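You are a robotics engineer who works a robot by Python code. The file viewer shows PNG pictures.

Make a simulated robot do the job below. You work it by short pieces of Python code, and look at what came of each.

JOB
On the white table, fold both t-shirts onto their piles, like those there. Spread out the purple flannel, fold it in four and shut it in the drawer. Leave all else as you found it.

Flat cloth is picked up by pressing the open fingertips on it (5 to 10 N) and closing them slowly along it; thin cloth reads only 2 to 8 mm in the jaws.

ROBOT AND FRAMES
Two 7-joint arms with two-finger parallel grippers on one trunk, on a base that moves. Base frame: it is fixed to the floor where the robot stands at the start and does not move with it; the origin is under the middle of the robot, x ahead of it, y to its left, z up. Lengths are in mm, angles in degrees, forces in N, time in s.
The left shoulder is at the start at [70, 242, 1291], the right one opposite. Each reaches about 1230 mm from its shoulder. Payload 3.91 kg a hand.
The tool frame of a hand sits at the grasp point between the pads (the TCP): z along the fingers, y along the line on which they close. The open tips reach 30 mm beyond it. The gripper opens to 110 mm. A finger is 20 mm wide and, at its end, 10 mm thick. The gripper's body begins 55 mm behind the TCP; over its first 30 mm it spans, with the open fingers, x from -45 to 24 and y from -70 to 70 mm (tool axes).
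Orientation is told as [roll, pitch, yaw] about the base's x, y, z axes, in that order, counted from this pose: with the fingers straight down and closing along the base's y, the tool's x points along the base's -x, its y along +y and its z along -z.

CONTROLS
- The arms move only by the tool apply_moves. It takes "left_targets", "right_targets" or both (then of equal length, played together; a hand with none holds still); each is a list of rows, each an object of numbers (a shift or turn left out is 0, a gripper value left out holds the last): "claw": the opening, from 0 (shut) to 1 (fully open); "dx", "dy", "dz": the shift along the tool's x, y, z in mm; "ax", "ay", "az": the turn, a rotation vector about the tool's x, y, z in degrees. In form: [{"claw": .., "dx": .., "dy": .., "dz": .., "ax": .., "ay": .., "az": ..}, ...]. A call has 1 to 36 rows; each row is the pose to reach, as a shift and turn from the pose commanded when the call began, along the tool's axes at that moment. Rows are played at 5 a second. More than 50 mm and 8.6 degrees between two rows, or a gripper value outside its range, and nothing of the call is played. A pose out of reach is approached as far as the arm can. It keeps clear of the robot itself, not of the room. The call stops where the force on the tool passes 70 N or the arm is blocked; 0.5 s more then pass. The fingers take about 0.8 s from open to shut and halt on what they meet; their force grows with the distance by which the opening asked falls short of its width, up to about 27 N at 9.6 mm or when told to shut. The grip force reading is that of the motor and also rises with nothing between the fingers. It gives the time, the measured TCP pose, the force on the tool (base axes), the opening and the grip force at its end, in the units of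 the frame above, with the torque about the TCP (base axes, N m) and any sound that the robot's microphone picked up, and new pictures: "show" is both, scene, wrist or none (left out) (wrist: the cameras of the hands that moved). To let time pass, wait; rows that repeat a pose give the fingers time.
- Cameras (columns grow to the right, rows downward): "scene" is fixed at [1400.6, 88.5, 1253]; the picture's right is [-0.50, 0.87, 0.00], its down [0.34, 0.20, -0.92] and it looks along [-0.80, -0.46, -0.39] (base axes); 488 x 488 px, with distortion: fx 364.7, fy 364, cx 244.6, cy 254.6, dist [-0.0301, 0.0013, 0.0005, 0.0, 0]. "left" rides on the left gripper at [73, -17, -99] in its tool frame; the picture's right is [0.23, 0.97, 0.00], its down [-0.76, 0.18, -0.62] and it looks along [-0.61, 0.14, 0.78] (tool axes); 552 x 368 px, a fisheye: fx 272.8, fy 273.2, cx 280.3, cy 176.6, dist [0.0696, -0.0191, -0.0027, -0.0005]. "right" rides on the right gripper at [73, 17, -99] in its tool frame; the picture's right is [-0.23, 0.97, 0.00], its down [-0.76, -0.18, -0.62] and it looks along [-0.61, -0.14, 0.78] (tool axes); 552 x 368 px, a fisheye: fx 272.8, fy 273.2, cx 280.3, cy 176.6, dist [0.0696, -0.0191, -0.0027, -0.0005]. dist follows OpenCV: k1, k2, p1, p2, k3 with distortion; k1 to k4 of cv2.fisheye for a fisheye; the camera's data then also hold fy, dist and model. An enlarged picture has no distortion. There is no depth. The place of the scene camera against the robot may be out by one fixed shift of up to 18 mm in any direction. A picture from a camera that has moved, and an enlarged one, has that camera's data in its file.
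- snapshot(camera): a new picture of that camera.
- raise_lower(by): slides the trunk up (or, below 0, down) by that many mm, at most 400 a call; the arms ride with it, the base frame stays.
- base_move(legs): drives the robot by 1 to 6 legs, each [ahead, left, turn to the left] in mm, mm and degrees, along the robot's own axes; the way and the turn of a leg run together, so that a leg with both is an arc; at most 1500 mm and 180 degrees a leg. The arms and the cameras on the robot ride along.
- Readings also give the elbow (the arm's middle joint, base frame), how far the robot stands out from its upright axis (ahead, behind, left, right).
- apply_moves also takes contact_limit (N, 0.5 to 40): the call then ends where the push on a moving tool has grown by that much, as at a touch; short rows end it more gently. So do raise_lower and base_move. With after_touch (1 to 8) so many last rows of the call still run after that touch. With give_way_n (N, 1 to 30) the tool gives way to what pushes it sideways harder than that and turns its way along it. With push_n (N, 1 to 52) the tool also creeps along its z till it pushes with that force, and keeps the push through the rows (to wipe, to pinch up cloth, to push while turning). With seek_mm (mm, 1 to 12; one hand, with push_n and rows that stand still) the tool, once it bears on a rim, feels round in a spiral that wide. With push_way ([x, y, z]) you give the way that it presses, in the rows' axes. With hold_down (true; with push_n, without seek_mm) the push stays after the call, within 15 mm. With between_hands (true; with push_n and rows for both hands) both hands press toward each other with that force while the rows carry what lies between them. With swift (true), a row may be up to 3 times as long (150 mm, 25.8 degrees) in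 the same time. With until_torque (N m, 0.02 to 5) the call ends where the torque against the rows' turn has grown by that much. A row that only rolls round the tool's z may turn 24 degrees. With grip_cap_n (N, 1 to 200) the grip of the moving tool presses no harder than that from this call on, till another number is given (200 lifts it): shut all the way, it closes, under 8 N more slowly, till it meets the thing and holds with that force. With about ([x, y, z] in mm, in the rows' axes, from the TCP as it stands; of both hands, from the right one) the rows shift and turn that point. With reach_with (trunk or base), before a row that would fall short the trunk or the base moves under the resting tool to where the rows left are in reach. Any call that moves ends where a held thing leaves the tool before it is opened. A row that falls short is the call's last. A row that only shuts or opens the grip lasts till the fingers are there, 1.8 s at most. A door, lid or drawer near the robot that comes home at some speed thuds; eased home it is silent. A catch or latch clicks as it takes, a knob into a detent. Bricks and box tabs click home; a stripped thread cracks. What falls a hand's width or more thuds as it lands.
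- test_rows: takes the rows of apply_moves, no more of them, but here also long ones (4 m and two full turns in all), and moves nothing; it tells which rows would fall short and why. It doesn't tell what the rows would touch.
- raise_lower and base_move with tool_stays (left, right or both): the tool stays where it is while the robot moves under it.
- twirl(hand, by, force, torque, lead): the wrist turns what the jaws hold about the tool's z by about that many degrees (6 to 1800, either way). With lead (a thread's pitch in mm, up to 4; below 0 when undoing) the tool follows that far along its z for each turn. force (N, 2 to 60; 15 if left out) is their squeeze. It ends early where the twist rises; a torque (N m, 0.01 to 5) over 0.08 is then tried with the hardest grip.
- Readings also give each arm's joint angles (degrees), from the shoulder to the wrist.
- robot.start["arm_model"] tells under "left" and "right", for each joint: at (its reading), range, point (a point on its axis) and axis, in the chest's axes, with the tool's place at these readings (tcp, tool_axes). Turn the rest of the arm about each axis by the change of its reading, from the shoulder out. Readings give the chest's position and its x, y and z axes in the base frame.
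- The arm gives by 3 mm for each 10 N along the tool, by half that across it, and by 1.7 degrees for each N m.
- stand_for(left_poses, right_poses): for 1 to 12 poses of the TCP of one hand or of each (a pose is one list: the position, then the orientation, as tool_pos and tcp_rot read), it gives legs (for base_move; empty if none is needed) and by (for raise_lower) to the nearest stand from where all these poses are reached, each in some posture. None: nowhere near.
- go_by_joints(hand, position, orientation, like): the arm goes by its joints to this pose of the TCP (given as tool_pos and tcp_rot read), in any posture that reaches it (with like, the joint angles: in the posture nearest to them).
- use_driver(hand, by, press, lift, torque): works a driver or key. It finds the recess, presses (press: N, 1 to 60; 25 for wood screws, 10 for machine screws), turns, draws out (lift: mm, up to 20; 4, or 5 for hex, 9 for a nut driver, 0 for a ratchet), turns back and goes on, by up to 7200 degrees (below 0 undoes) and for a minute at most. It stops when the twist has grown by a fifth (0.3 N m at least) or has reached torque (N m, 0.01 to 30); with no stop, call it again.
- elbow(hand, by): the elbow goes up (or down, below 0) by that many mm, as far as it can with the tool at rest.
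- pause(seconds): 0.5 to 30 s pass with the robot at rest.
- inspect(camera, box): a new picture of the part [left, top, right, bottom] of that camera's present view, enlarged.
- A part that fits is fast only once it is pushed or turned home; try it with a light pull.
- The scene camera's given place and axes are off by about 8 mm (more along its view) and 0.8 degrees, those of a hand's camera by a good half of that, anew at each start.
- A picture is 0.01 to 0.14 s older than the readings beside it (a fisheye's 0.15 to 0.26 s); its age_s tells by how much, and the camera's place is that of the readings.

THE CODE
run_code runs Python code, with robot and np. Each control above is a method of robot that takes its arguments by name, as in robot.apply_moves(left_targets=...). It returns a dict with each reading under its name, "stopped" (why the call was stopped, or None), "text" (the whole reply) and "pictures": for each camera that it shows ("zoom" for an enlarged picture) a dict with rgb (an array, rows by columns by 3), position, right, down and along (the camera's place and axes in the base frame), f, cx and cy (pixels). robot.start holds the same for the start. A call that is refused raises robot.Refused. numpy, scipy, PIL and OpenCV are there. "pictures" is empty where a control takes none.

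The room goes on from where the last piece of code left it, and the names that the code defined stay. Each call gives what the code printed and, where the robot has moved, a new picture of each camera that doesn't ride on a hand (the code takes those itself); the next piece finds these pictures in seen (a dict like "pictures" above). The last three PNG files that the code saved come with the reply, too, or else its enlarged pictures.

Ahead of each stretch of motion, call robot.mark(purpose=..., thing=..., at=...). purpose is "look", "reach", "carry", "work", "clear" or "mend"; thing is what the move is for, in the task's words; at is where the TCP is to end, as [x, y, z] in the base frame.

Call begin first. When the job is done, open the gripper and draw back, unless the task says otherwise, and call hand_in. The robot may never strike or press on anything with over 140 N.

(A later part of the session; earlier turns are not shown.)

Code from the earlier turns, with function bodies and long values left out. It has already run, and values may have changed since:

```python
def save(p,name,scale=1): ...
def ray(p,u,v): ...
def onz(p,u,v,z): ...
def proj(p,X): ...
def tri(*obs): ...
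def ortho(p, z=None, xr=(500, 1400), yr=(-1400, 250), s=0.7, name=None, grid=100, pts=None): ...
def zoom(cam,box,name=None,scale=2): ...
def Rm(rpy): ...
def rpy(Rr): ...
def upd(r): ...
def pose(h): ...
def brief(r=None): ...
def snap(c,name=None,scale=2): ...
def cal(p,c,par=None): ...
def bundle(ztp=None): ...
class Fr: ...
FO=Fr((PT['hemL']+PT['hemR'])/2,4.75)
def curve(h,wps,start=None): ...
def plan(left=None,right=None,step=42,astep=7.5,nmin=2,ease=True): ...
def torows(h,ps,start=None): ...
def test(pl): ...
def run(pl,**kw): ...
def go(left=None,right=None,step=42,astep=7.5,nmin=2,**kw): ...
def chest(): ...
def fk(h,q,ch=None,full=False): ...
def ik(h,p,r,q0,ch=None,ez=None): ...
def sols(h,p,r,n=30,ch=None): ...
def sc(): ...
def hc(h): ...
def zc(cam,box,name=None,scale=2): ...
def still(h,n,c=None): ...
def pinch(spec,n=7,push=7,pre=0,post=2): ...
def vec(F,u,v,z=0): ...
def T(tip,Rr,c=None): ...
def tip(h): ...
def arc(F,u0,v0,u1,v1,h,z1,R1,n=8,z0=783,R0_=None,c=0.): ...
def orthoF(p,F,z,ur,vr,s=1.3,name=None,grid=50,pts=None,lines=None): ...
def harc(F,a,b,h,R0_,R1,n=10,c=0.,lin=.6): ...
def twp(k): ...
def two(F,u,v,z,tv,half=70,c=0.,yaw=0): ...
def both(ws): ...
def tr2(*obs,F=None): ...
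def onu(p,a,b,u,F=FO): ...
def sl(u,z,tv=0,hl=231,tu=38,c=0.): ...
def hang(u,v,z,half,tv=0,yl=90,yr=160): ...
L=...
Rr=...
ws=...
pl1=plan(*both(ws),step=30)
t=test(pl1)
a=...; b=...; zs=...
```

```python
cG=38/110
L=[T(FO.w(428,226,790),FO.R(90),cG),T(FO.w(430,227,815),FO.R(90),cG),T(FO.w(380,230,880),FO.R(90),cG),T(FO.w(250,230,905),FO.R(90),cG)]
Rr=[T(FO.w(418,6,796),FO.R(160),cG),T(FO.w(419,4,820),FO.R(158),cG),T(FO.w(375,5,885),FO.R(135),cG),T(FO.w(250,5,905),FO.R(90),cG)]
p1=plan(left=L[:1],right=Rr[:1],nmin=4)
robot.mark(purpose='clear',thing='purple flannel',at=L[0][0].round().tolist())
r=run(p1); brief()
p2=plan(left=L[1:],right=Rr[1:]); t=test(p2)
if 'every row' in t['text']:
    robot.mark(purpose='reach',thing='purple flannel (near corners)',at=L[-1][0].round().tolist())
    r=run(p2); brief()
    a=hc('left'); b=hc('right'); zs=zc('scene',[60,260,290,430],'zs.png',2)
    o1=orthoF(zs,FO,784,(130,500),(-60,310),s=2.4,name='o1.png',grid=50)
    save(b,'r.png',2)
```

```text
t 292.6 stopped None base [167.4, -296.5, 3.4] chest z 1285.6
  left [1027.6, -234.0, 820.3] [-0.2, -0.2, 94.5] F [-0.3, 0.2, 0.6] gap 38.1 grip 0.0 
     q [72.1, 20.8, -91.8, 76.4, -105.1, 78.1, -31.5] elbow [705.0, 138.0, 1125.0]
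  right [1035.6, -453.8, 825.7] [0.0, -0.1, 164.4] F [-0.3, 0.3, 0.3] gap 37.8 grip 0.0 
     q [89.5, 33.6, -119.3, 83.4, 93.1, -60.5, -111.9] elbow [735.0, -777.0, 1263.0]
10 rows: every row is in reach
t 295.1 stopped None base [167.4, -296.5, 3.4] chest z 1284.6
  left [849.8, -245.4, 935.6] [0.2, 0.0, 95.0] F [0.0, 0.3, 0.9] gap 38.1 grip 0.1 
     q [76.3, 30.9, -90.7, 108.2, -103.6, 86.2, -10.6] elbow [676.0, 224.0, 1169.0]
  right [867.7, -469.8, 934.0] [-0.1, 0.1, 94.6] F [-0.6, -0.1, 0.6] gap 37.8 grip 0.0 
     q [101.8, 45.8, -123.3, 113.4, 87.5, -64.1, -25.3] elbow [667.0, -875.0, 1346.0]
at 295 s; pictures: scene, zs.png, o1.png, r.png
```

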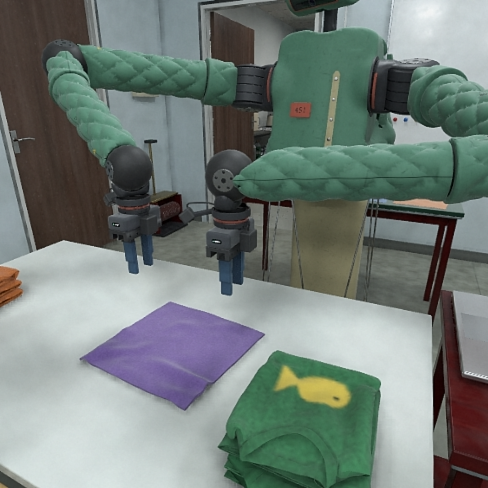

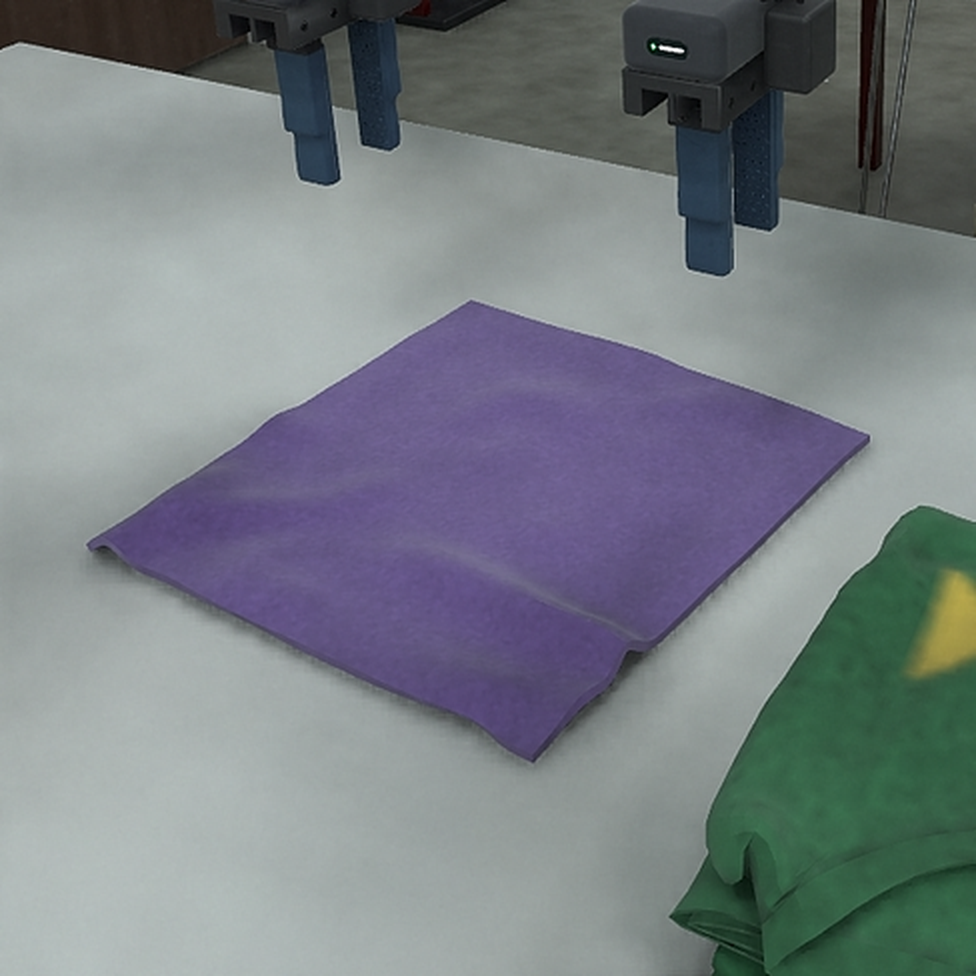

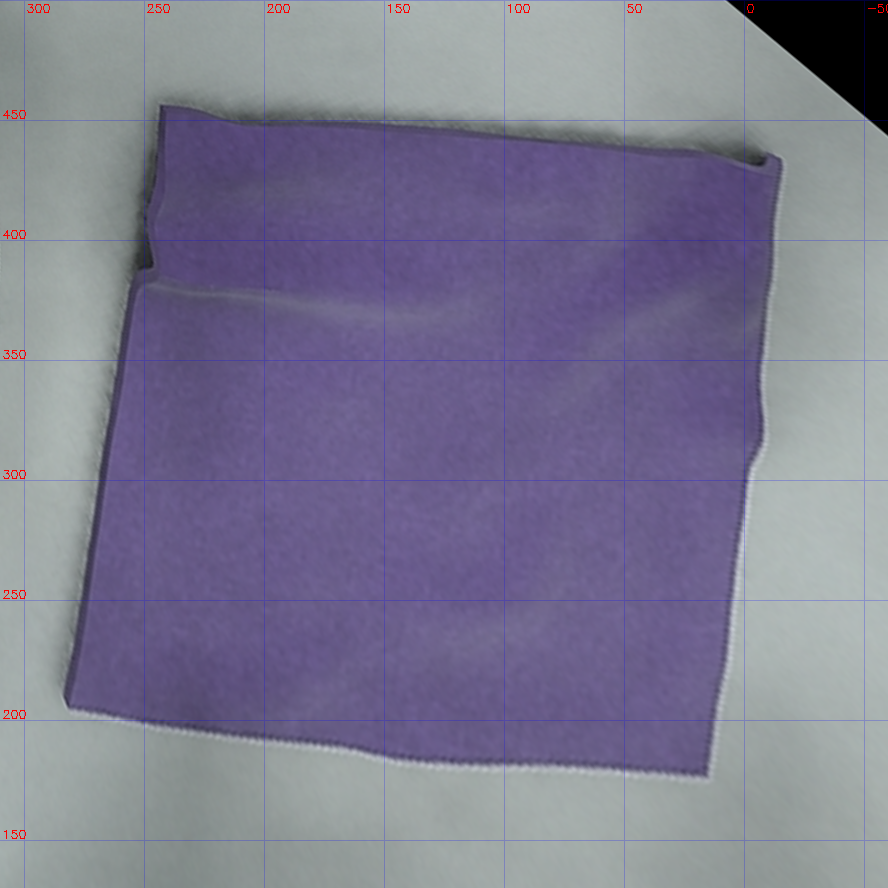

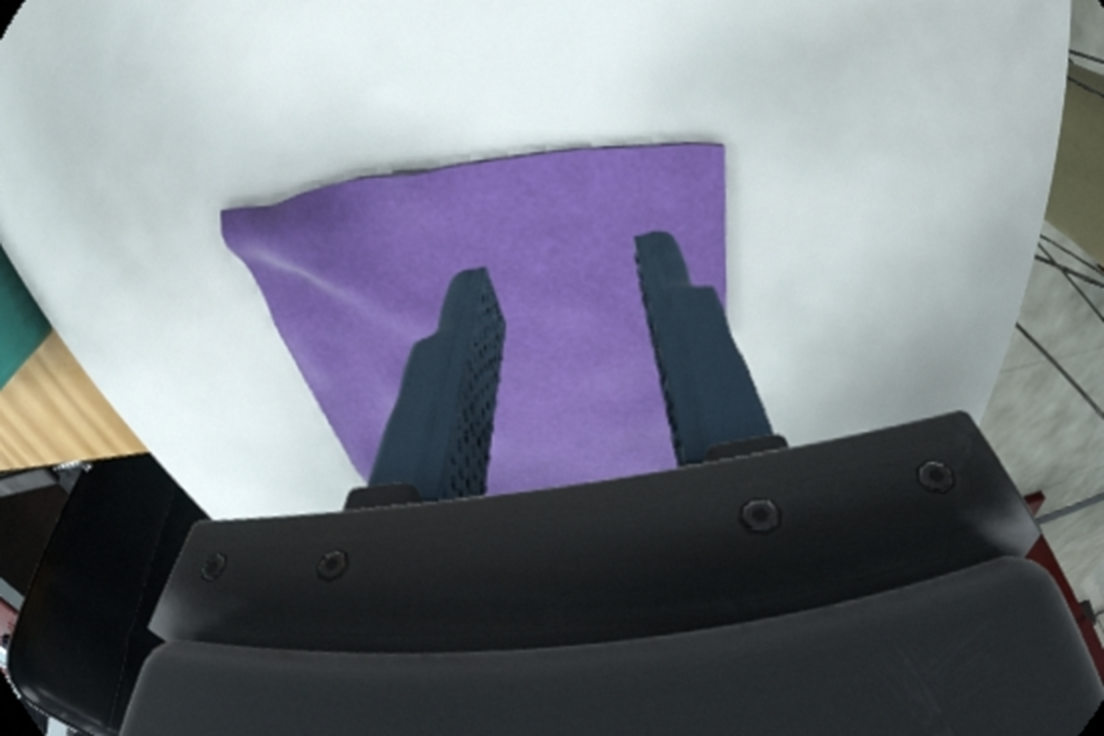

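```python
save(a,'l.png',2)
o1=orthoF(b,FO,784,(130,500),(-60,310),s=2.4,name='o1.png',grid=50)
o2=orthoF(a,FO,784,(130,500),(-60,310),s=2.4,name='o2.png',grid=50)
print('C',FO.l(onz(b,724/2-.25,144/2-.25,784)),'B',FO.l(onz(b,221/2-.25,211/2-.25,786)))
for n,q in dict(C=(471,300),D=(869,434),A=(533,757),B=(88,543)).items(): print(n,FO.l(onz(zs,q[0]/2-.25,q[1]/2-.25,784)))
```

```text
C [176.65267327  20.30323895] B [432.68324159 -12.29014209]
C [176.61778882  15.92306975]
D [204.24228803 281.14261466]
A [453.96476405 241.72428063]
B [432.78320602 -15.20878354]
at 295 s; pictures: l.png, o1.png, o2.png
```

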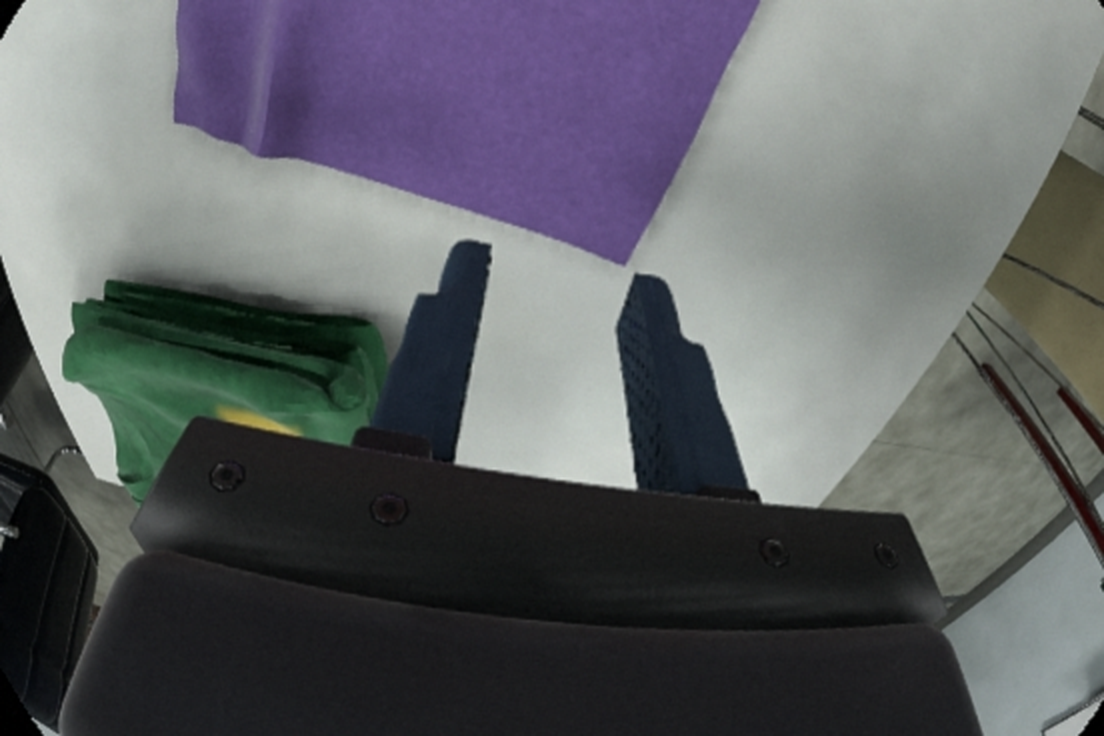

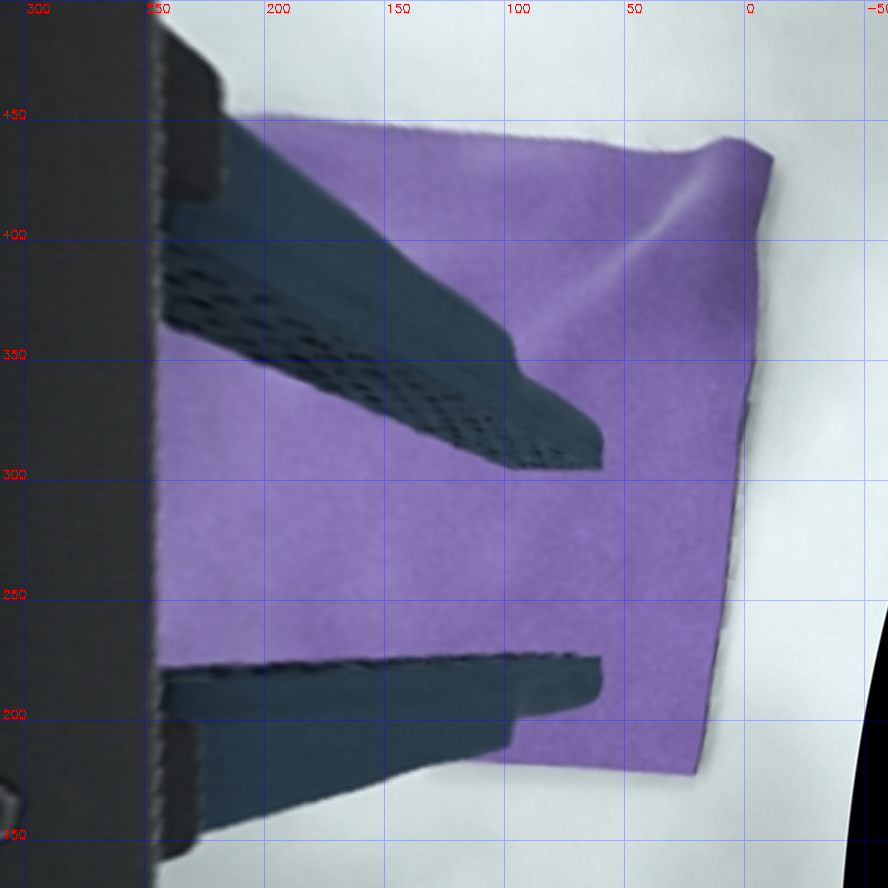

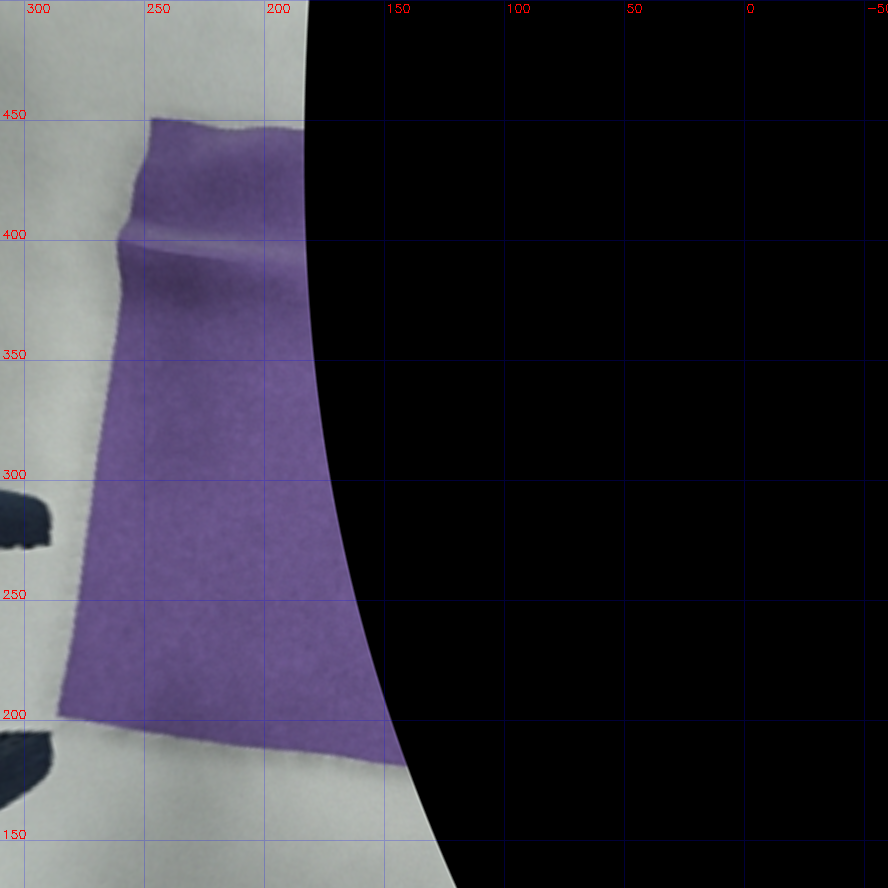

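```python
FF=Fr(FO.w(190,152,0)[:2],FO.a-6.5)
for n,q in dict(D=(203,285),C=(177,19),B=(433,-12),A=(452,246)).items(): print(n,FF.l(FO.w(*q,0)).round())
print(FF.l(onz(a,626/2-.25,265/2-.25,784)))
cG=37/110
L=[T(FF.w(24,108,840),FF.R(90),cG),T(FF.w(16,112,790),FF.R(90),cG)]
Rr=[T(FF.w(27,-120,840),FF.R(90),cG),T(FF.w(19,-112,790),FF.R(90),cG)]
p1=plan(left=L,right=Rr,step=32); t=test(p1)
if 'every row' in t['text']:
    robot.mark(purpose='reach',thing='purple flannel (near corners)',at=L[-1][0].round().tolist())
    r=run(p1); brief()
    a=hc('left'); b=hc('right'); save(a,'l.png',2); save(b,'r.png',2)
```

```text
D [ -2. 134.]
C [   2. -134.]
B [ 260. -135.]
A [250. 123.]
[ -4.20088899 133.82345845]
5 rows: every row is in reach
t 296.5 stopped None base [167.4, -296.5, 3.4] chest z 1284.9
  left [815.4, -216.6, 819.4] [0.2, 0.2, 88.3] F [-0.2, 0.3, 0.8] gap 38.1 grip 0.0 
     q [69.7, 33.5, -96.0, 108.3, -111.8, 79.3, -17.4] elbow [646.0, 245.0, 1117.0]
  right [811.1, -440.6, 821.0] [0.1, 0.1, 88.8] F [-0.7, 0.1, 0.5] gap 37.8 grip 0.0 
     q [93.1, 41.8, -126.5, 114.7, 76.2, -58.1, -9.3] elbow [694.0, -845.0, 1285.0]
at 296 s; pictures: scene, l.png, r.png
```

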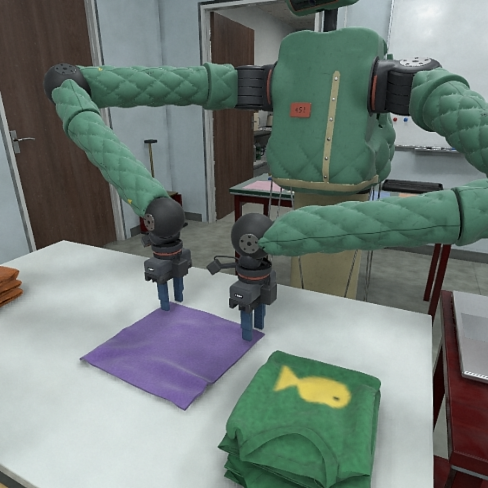

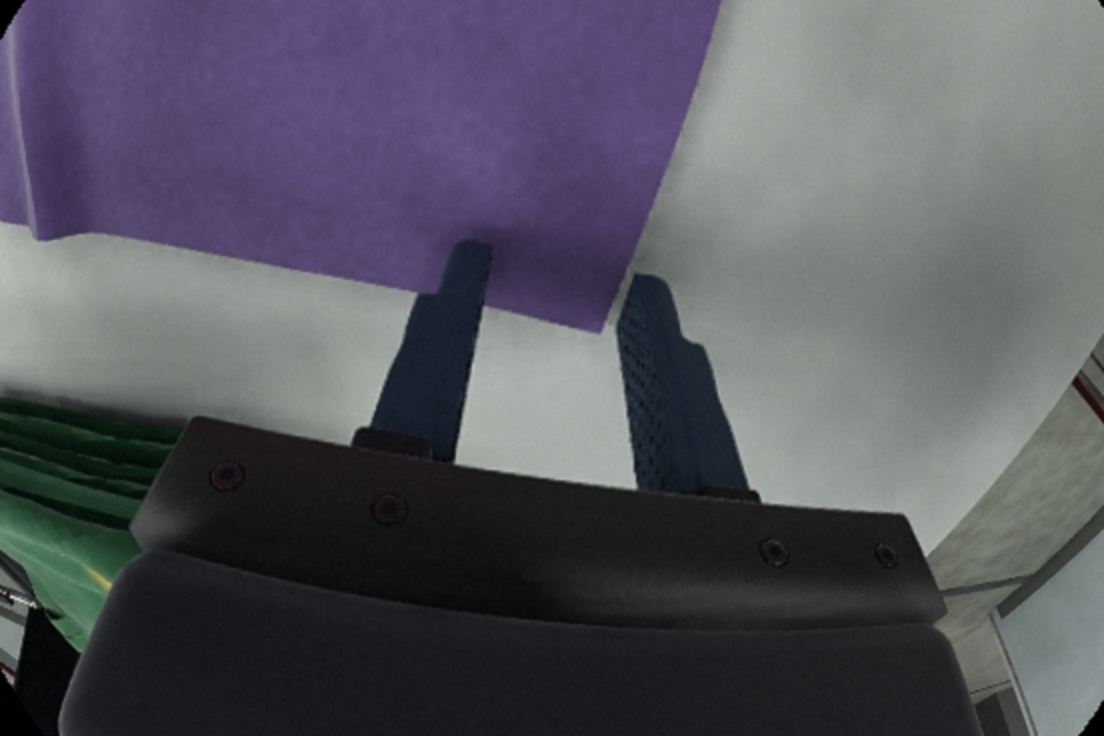

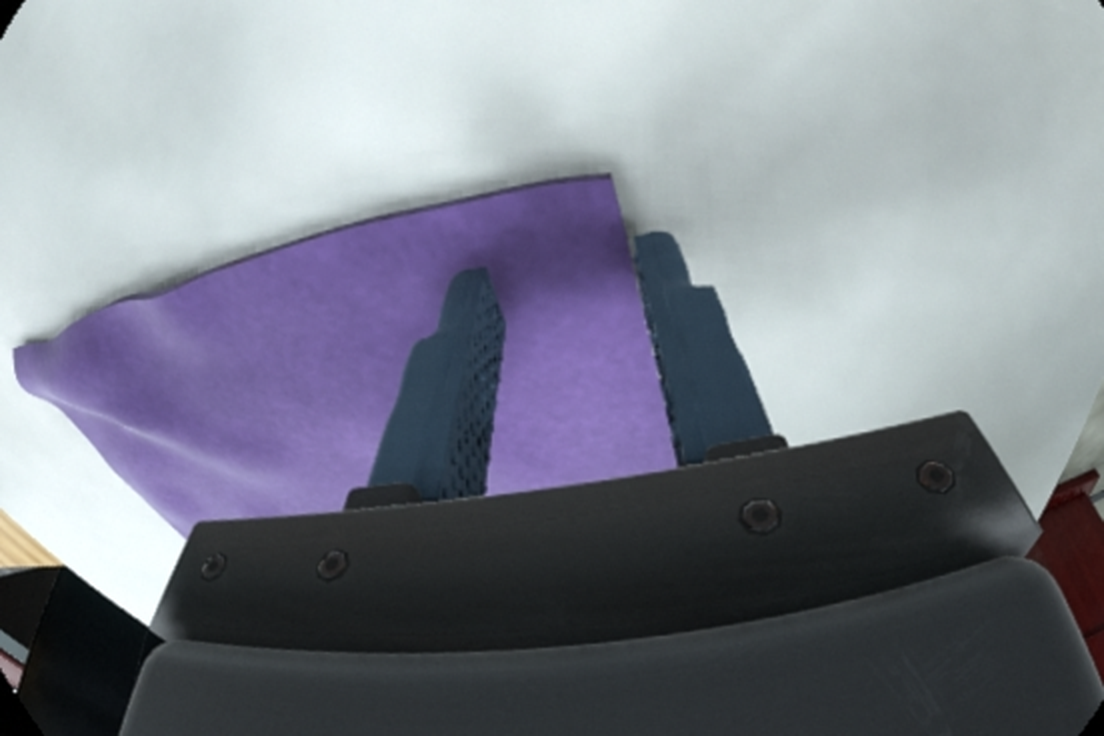

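```python
R0=FF.R(90,tv=-3)
r=go(left=[T(FF.w(20,112,787),R0,cG)],right=[T(FF.w(23,-112,787),R0,cG)])
r=run({'left':still('left',4,cG),'right':still('right',4,cG)},push_n=7); brief()
r=pinch({'left':vec(FF,10,0,0),'right':vec(FF,10,0,0)},n=5,push=7,post=4); brief()
a=hc('left'); b=hc('right'); save(a,'l.png',2); save(b,'r.png',2); zs=zc('scene',[60,260,290,430],'zs.png',2)
print(FF.l(tip('left')),FF.l(tip('right')))
```

```text
t 300.6 stopped None base [167.4, -296.5, 3.4] chest z 1285.2
  left [815.4, -220.3, 813.9] [-2.8, 2.7, 0.2] F [-1.1, 1.0, 7.5] gap 37.4 grip 0.2 
     q [75.8, 32.6, -104.0, 107.0, -105.2, 71.3, -105.6] elbow [664.0, 239.0, 1160.0]
  right [811.7, -443.4, 814.8] [-2.6, 3.0, -0.3] F [-0.8, 0.1, 5.5] gap 36.4 grip 0.1 
     q [86.9, 43.3, -118.8, 112.8, 77.0, -65.9, 76.5] elbow [685.0, -855.0, 1244.0]
t 302.7 stopped None base [167.4, -296.5, 3.4] chest z 1285.1
  left [815.9, -229.2, 813.8] [-3.3, 2.6, -0.1] F [0.9, 1.1, 6.0] gap 0.0 grip 1.4 
     q [75.6, 32.0, -103.7, 106.7, -105.2, 71.0, -105.6] elbow [667.0, 234.0, 1157.0]
  right [812.2, -452.6, 813.9] [-2.8, 3.0, -0.3] F [-1.1, 0.8, 8.3] gap 9.1 grip 26.9 
     q [86.8, 44.2, -118.8, 112.9, 76.7, -66.0, 75.8] elbow [680.0, -862.0, 1244.0]
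[16.98606299 97.22977396] [  19.88756752 -125.92427251]
at 303 s; pictures: scene, l.png, r.png, zs.png
```

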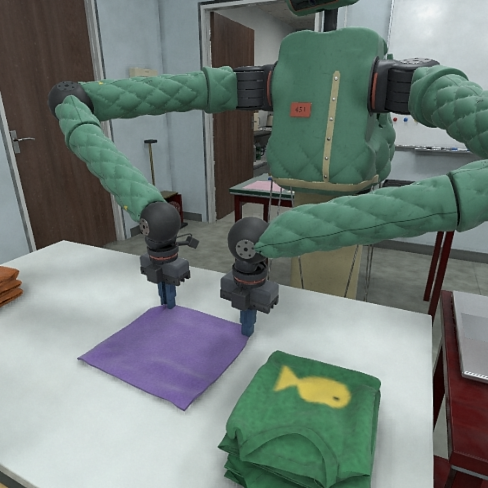

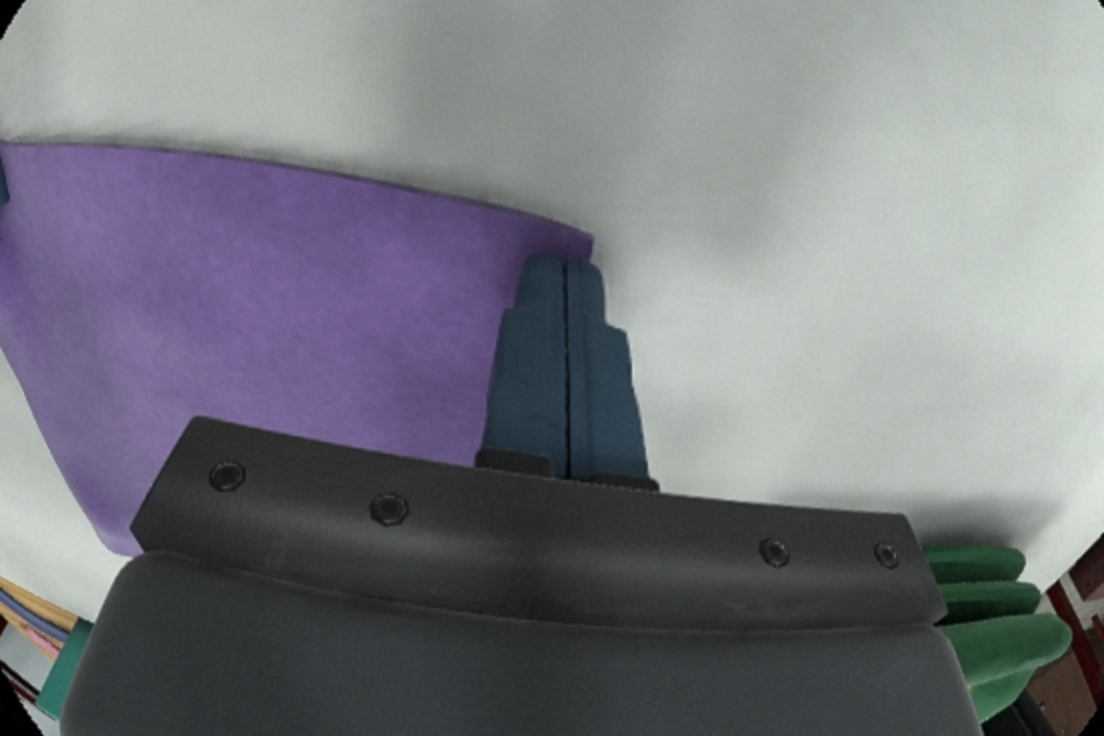

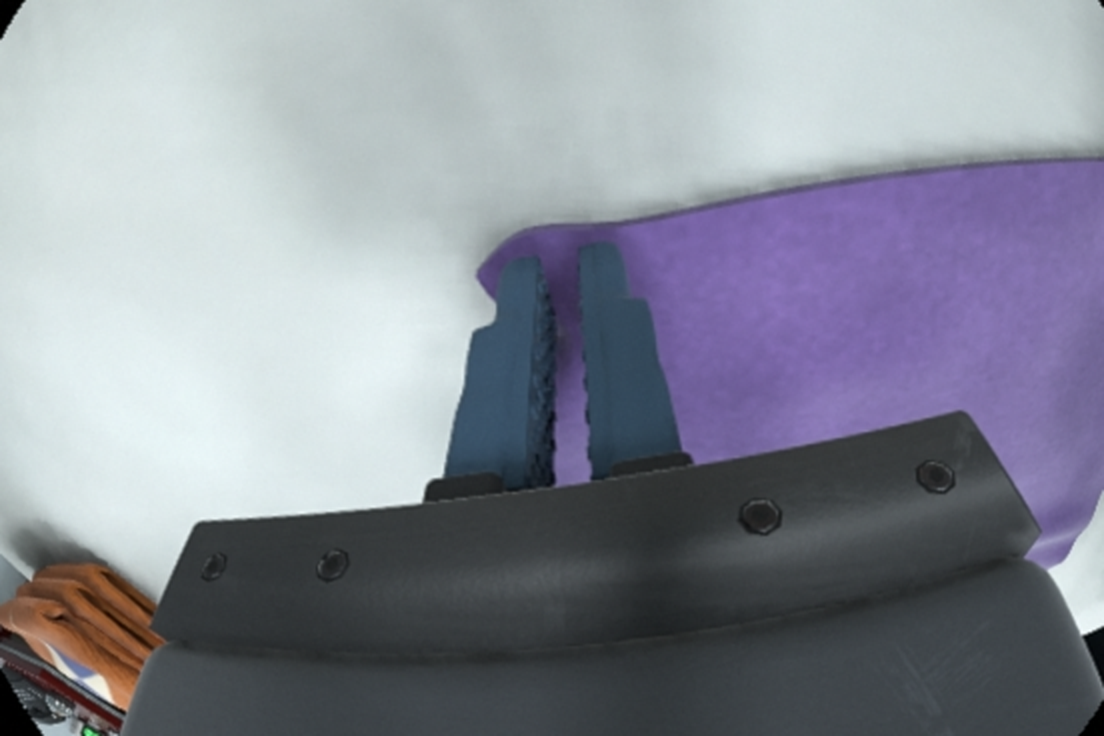

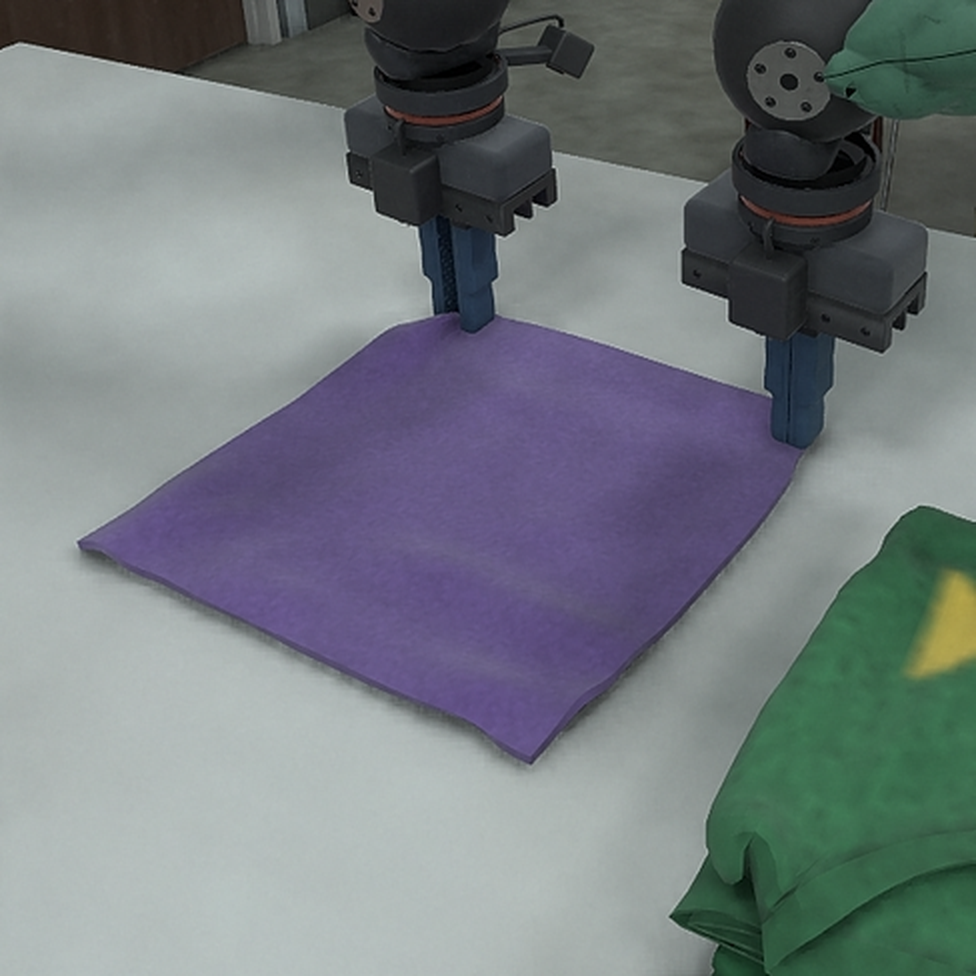

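```python
R0=np.diag([-1.,1.,-1.])
print(pose('left')[1].round(2)); print(np.round(rpy(FO.R(90)),1))
print(FF.l(tip('left')),FF.l(tip('right')))
```

```text
[[-1.   -0.   -0.05]
 [ 0.    1.   -0.06]
 [ 0.05 -0.06 -1.  ]]
[ 0.   0.  94.7]
[15.41568565 97.23005839] [  18.31744165 -125.91811968]
at 303 s; pictures: none, as the robot has not moved
```

```python
o1=orthoF(zs,FO,784,(130,500),(-60,310),s=2.4,name='o1.png',grid=50)
o2=orthoF(a,FO,784,(130,330),(100,310),s=4,name='o2.png',grid=20)
o3=orthoF(b,FO,784,(130,330),(-60,150),s=4,name='o3.png',grid=20)
print('D',FO.l(onz(a,593/2-.25,237/2-.25,784)),'C',FO.l(onz(b,477/2-.25,272/2-.25,784)))
for n,q in dict(A=(533,759),B=(78,541)).items(): print(n,FO.l(onz(zs,q[0]/2-.25,q[1]/2-.25,784)))
```

```text
D [204.34198192 254.1675224 ] C [187.46396788   2.13054814]
A [454.79409432 242.26920424]
B [433.6672124  -20.55420332]
at 303 s; pictures: o1.png, o2.png, o3.png
```

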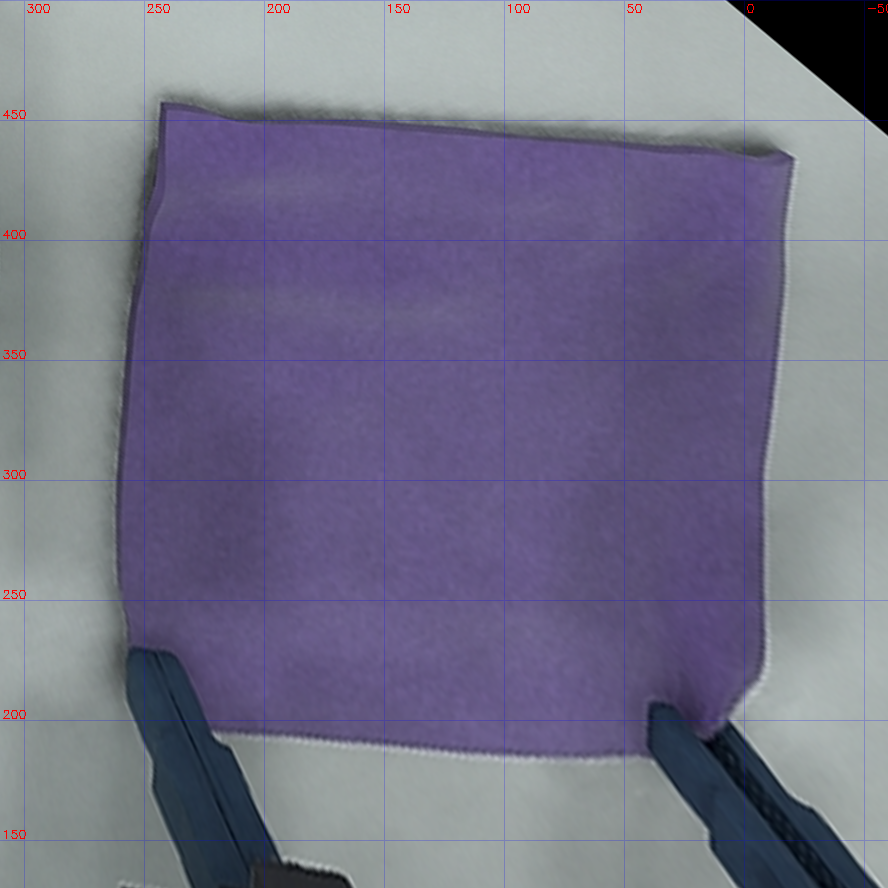

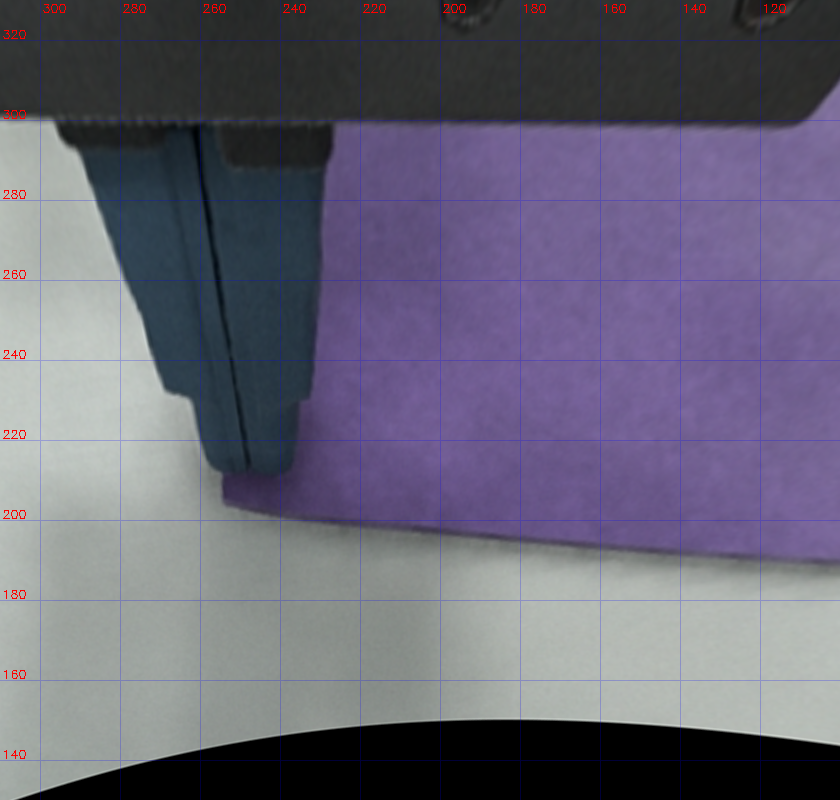

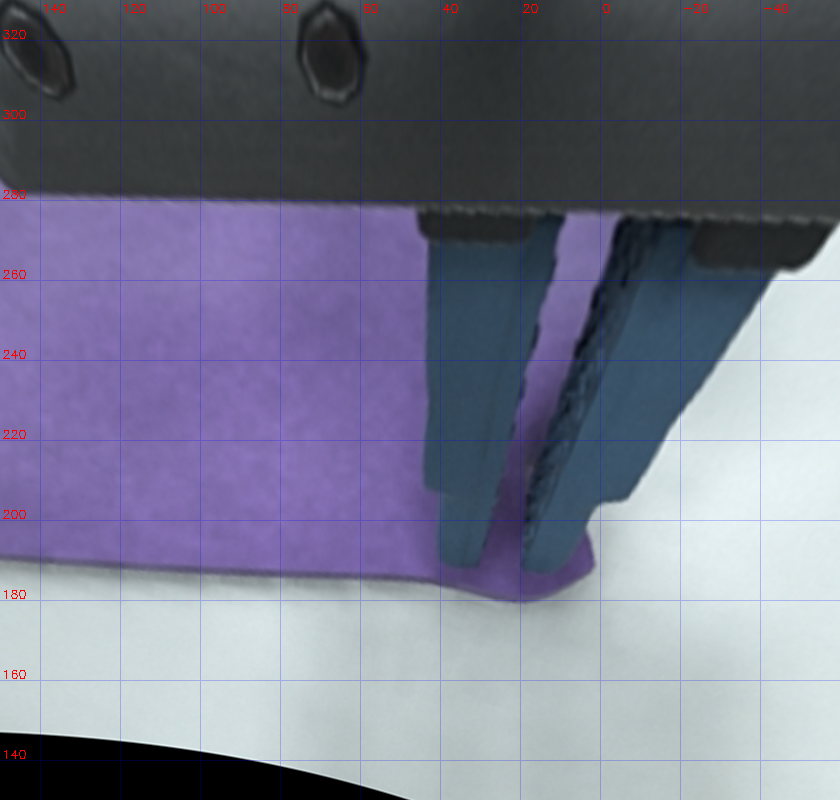

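```python
cG=38/110
pL,rL=pose('left'); pR,rR=pose('right')
L=[(pL+[0,0,14],rL,.1),T(FO.w(222,242,822),FO.R(40),.25),T(FO.w(221,240,815),FO.R(85),cG)]
Rr=[(pR+[0,0,14],rR,.22),T(FO.w(203,22,822),FO.R(40),.3),T(FO.w(204,18,815),FO.R(85),cG)]
p1=plan(left=L,right=Rr,step=12,astep=8); t=test(p1)
if 'every row' in t['text']:
    robot.mark(purpose='mend',thing='purple flannel (near corners, after a missed pinch)',at=L[-1][0].round().tolist())
    r=run(p1); brief()
    a=hc('left'); b=hc('right'); zs=zc('scene',[60,260,290,430],'zs.png',2)
    o2=orthoF(a,FO,784,(130,330),(100,310),s=4,name='o2.png',grid=20)
    o3=orthoF(b,FO,784,(130,330),(-60,150),s=4,name='o3.png',grid=20)
```

```text
13 rows: every row is in reach
t 305.9 stopped None base [167.4, -296.5, 3.4] chest z 1286.9
  left [819.7, -238.0, 842.6] [0.2, 0.1, 89.8] F [-0.3, 0.5, 0.9] gap 38.1 grip 0.0 
     q [71.0, 31.6, -95.3, 108.2, -110.5, 80.8, -14.7] elbow [659.0, 229.0, 1127.0]
  right [820.7, -461.6, 842.5] [-0.1, 0.2, 89.8] F [-0.4, -0.1, 0.5] gap 36.4 grip 0.0 
     q [93.7, 44.8, -124.6, 115.1, 77.3, -60.2, -13.4] elbow [678.0, -868.0, 1291.0]
at 306 s; pictures: scene, zs.png, o2.png, o3.png
```

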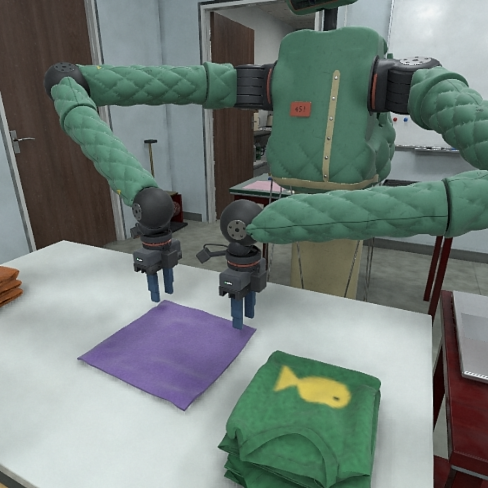

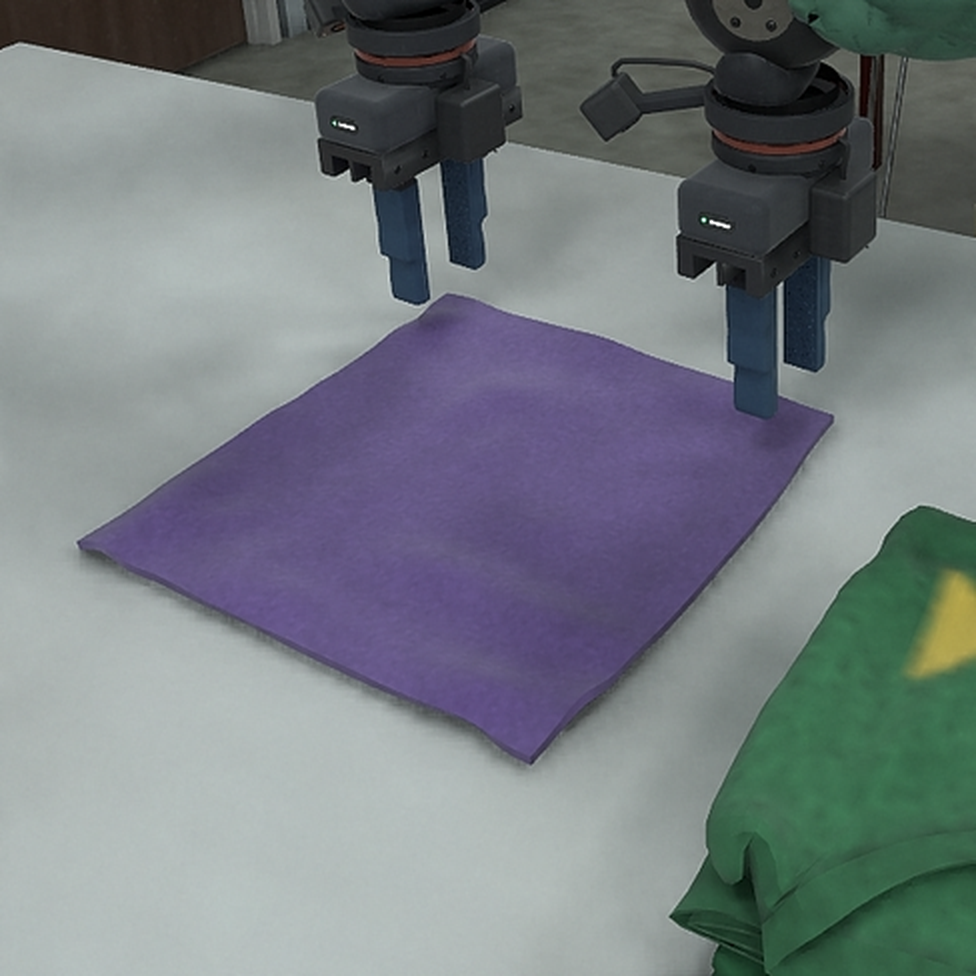

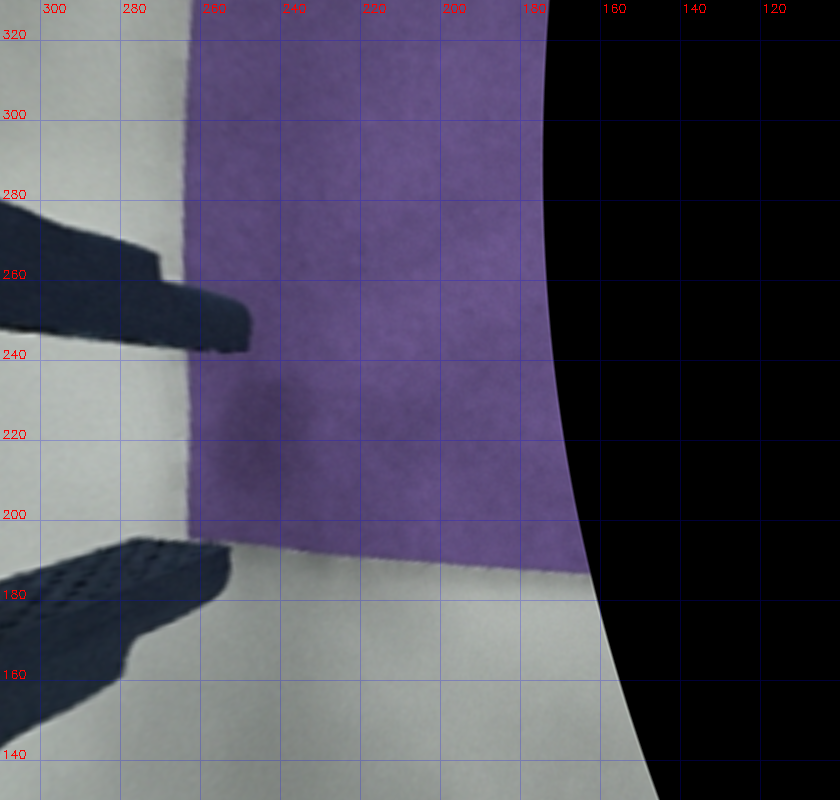

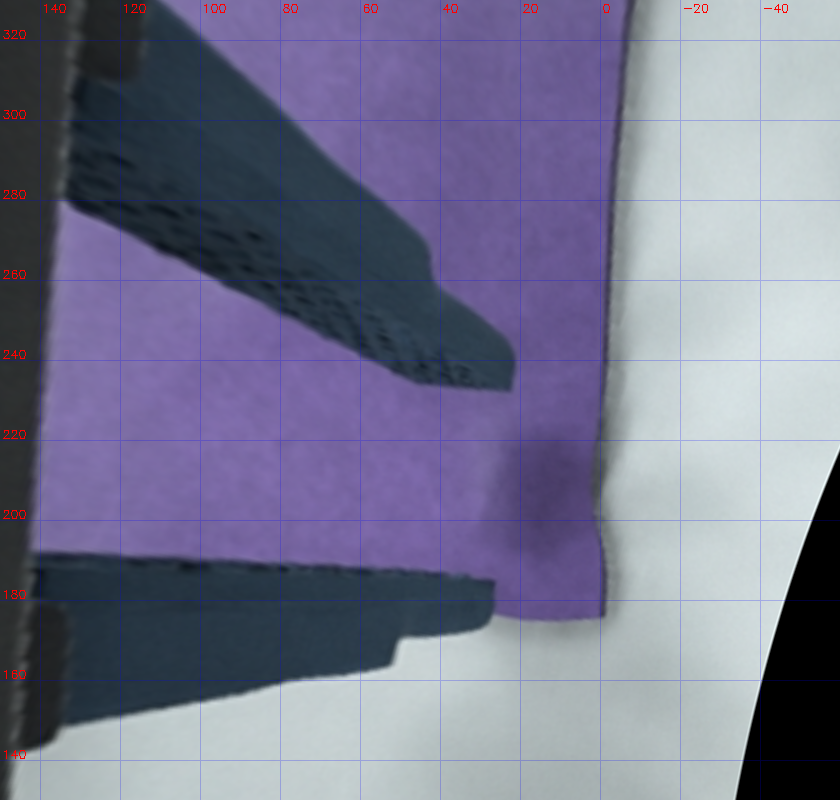

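```python
FF=Fr(FO.w(186,131,0)[:2],FO.a-4.2)
for n,q in dict(D=(196,263),C=(176,-1),B=(434,-18),A=(453,245)).items(): print(n,FF.l(FO.w(*q,0)).round())
Rv=FF.R(90)
L=[T(FF.w(21,112,788),Rv,cG)]; Rr=[T(FF.w(21,-112,788),Rv,cG)]
robot.mark(purpose='reach',thing='purple flannel (near corners)',at=L[-1][0].round().tolist())
r=go(left=L,right=Rr,step=14)
r=run({'left':still('left',4,cG),'right':still('right',4,cG)},push_n=7); brief()
r=pinch({'left':vec(FF,5,0,0),'right':vec(FF,5,0,0)},n=6,push=7,post=3); brief()
a=hc('left'); b=hc('right'); save(a,'l.png',2); save(b,'r.png',2); zs=zc('scene',[60,260,290,430],'zs.png',2)
print(FF.l(tip('left')),FF.l(tip('right')))
```

```text
D [  0. 132.]
C [  -0. -132.]
B [ 258. -130.]
A [258. 133.]
t 307.7 stopped None base [167.4, -296.5, 3.4] chest z 1287.1
  left [813.3, -236.6, 813.9] [-0.3, -0.2, 90.6] F [0.4, 0.7, 4.6] gap 38.1 grip 0.0 
     q [69.2, 31.4, -96.4, 107.5, -113.1, 79.5, -13.6] elbow [654.0, 227.0, 1112.0]
  right [815.8, -459.8, 813.9] [0.1, -0.2, 90.2] F [0.4, -0.9, 5.6] gap 36.4 grip 0.1 
     q [91.0, 44.2, -124.8, 113.8, 75.3, -58.6, -13.3] elbow [681.0, -863.0, 1272.0]
t 320.5 stopped None base [167.4, -296.5, 3.4] chest z 1286.9
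  left [818.8, -236.7, 813.7] [0.1, -0.2, 90.7] F [-0.6, 0.2, 7.2] gap 8.0 grip 3.7 
     q [69.2, 31.2, -96.1, 106.6, -112.4, 79.5, -14.2] elbow [656.0, 226.0, 1111.0]
  right [820.5, -459.7, 813.8] [-0.2, -0.2, 90.5] F [-1.7, 1.2, 7.2] gap 7.0 grip 3.5 
     q [90.8, 44.2, -124.4, 113.3, 75.3, -58.7, -14.0] elbow [681.0, -863.0, 1271.0]
[ 25.90991432 112.05811382] [  25.62666726 -110.94788494]
at 321 s; pictures: scene, l.png, r.png, zs.png
```

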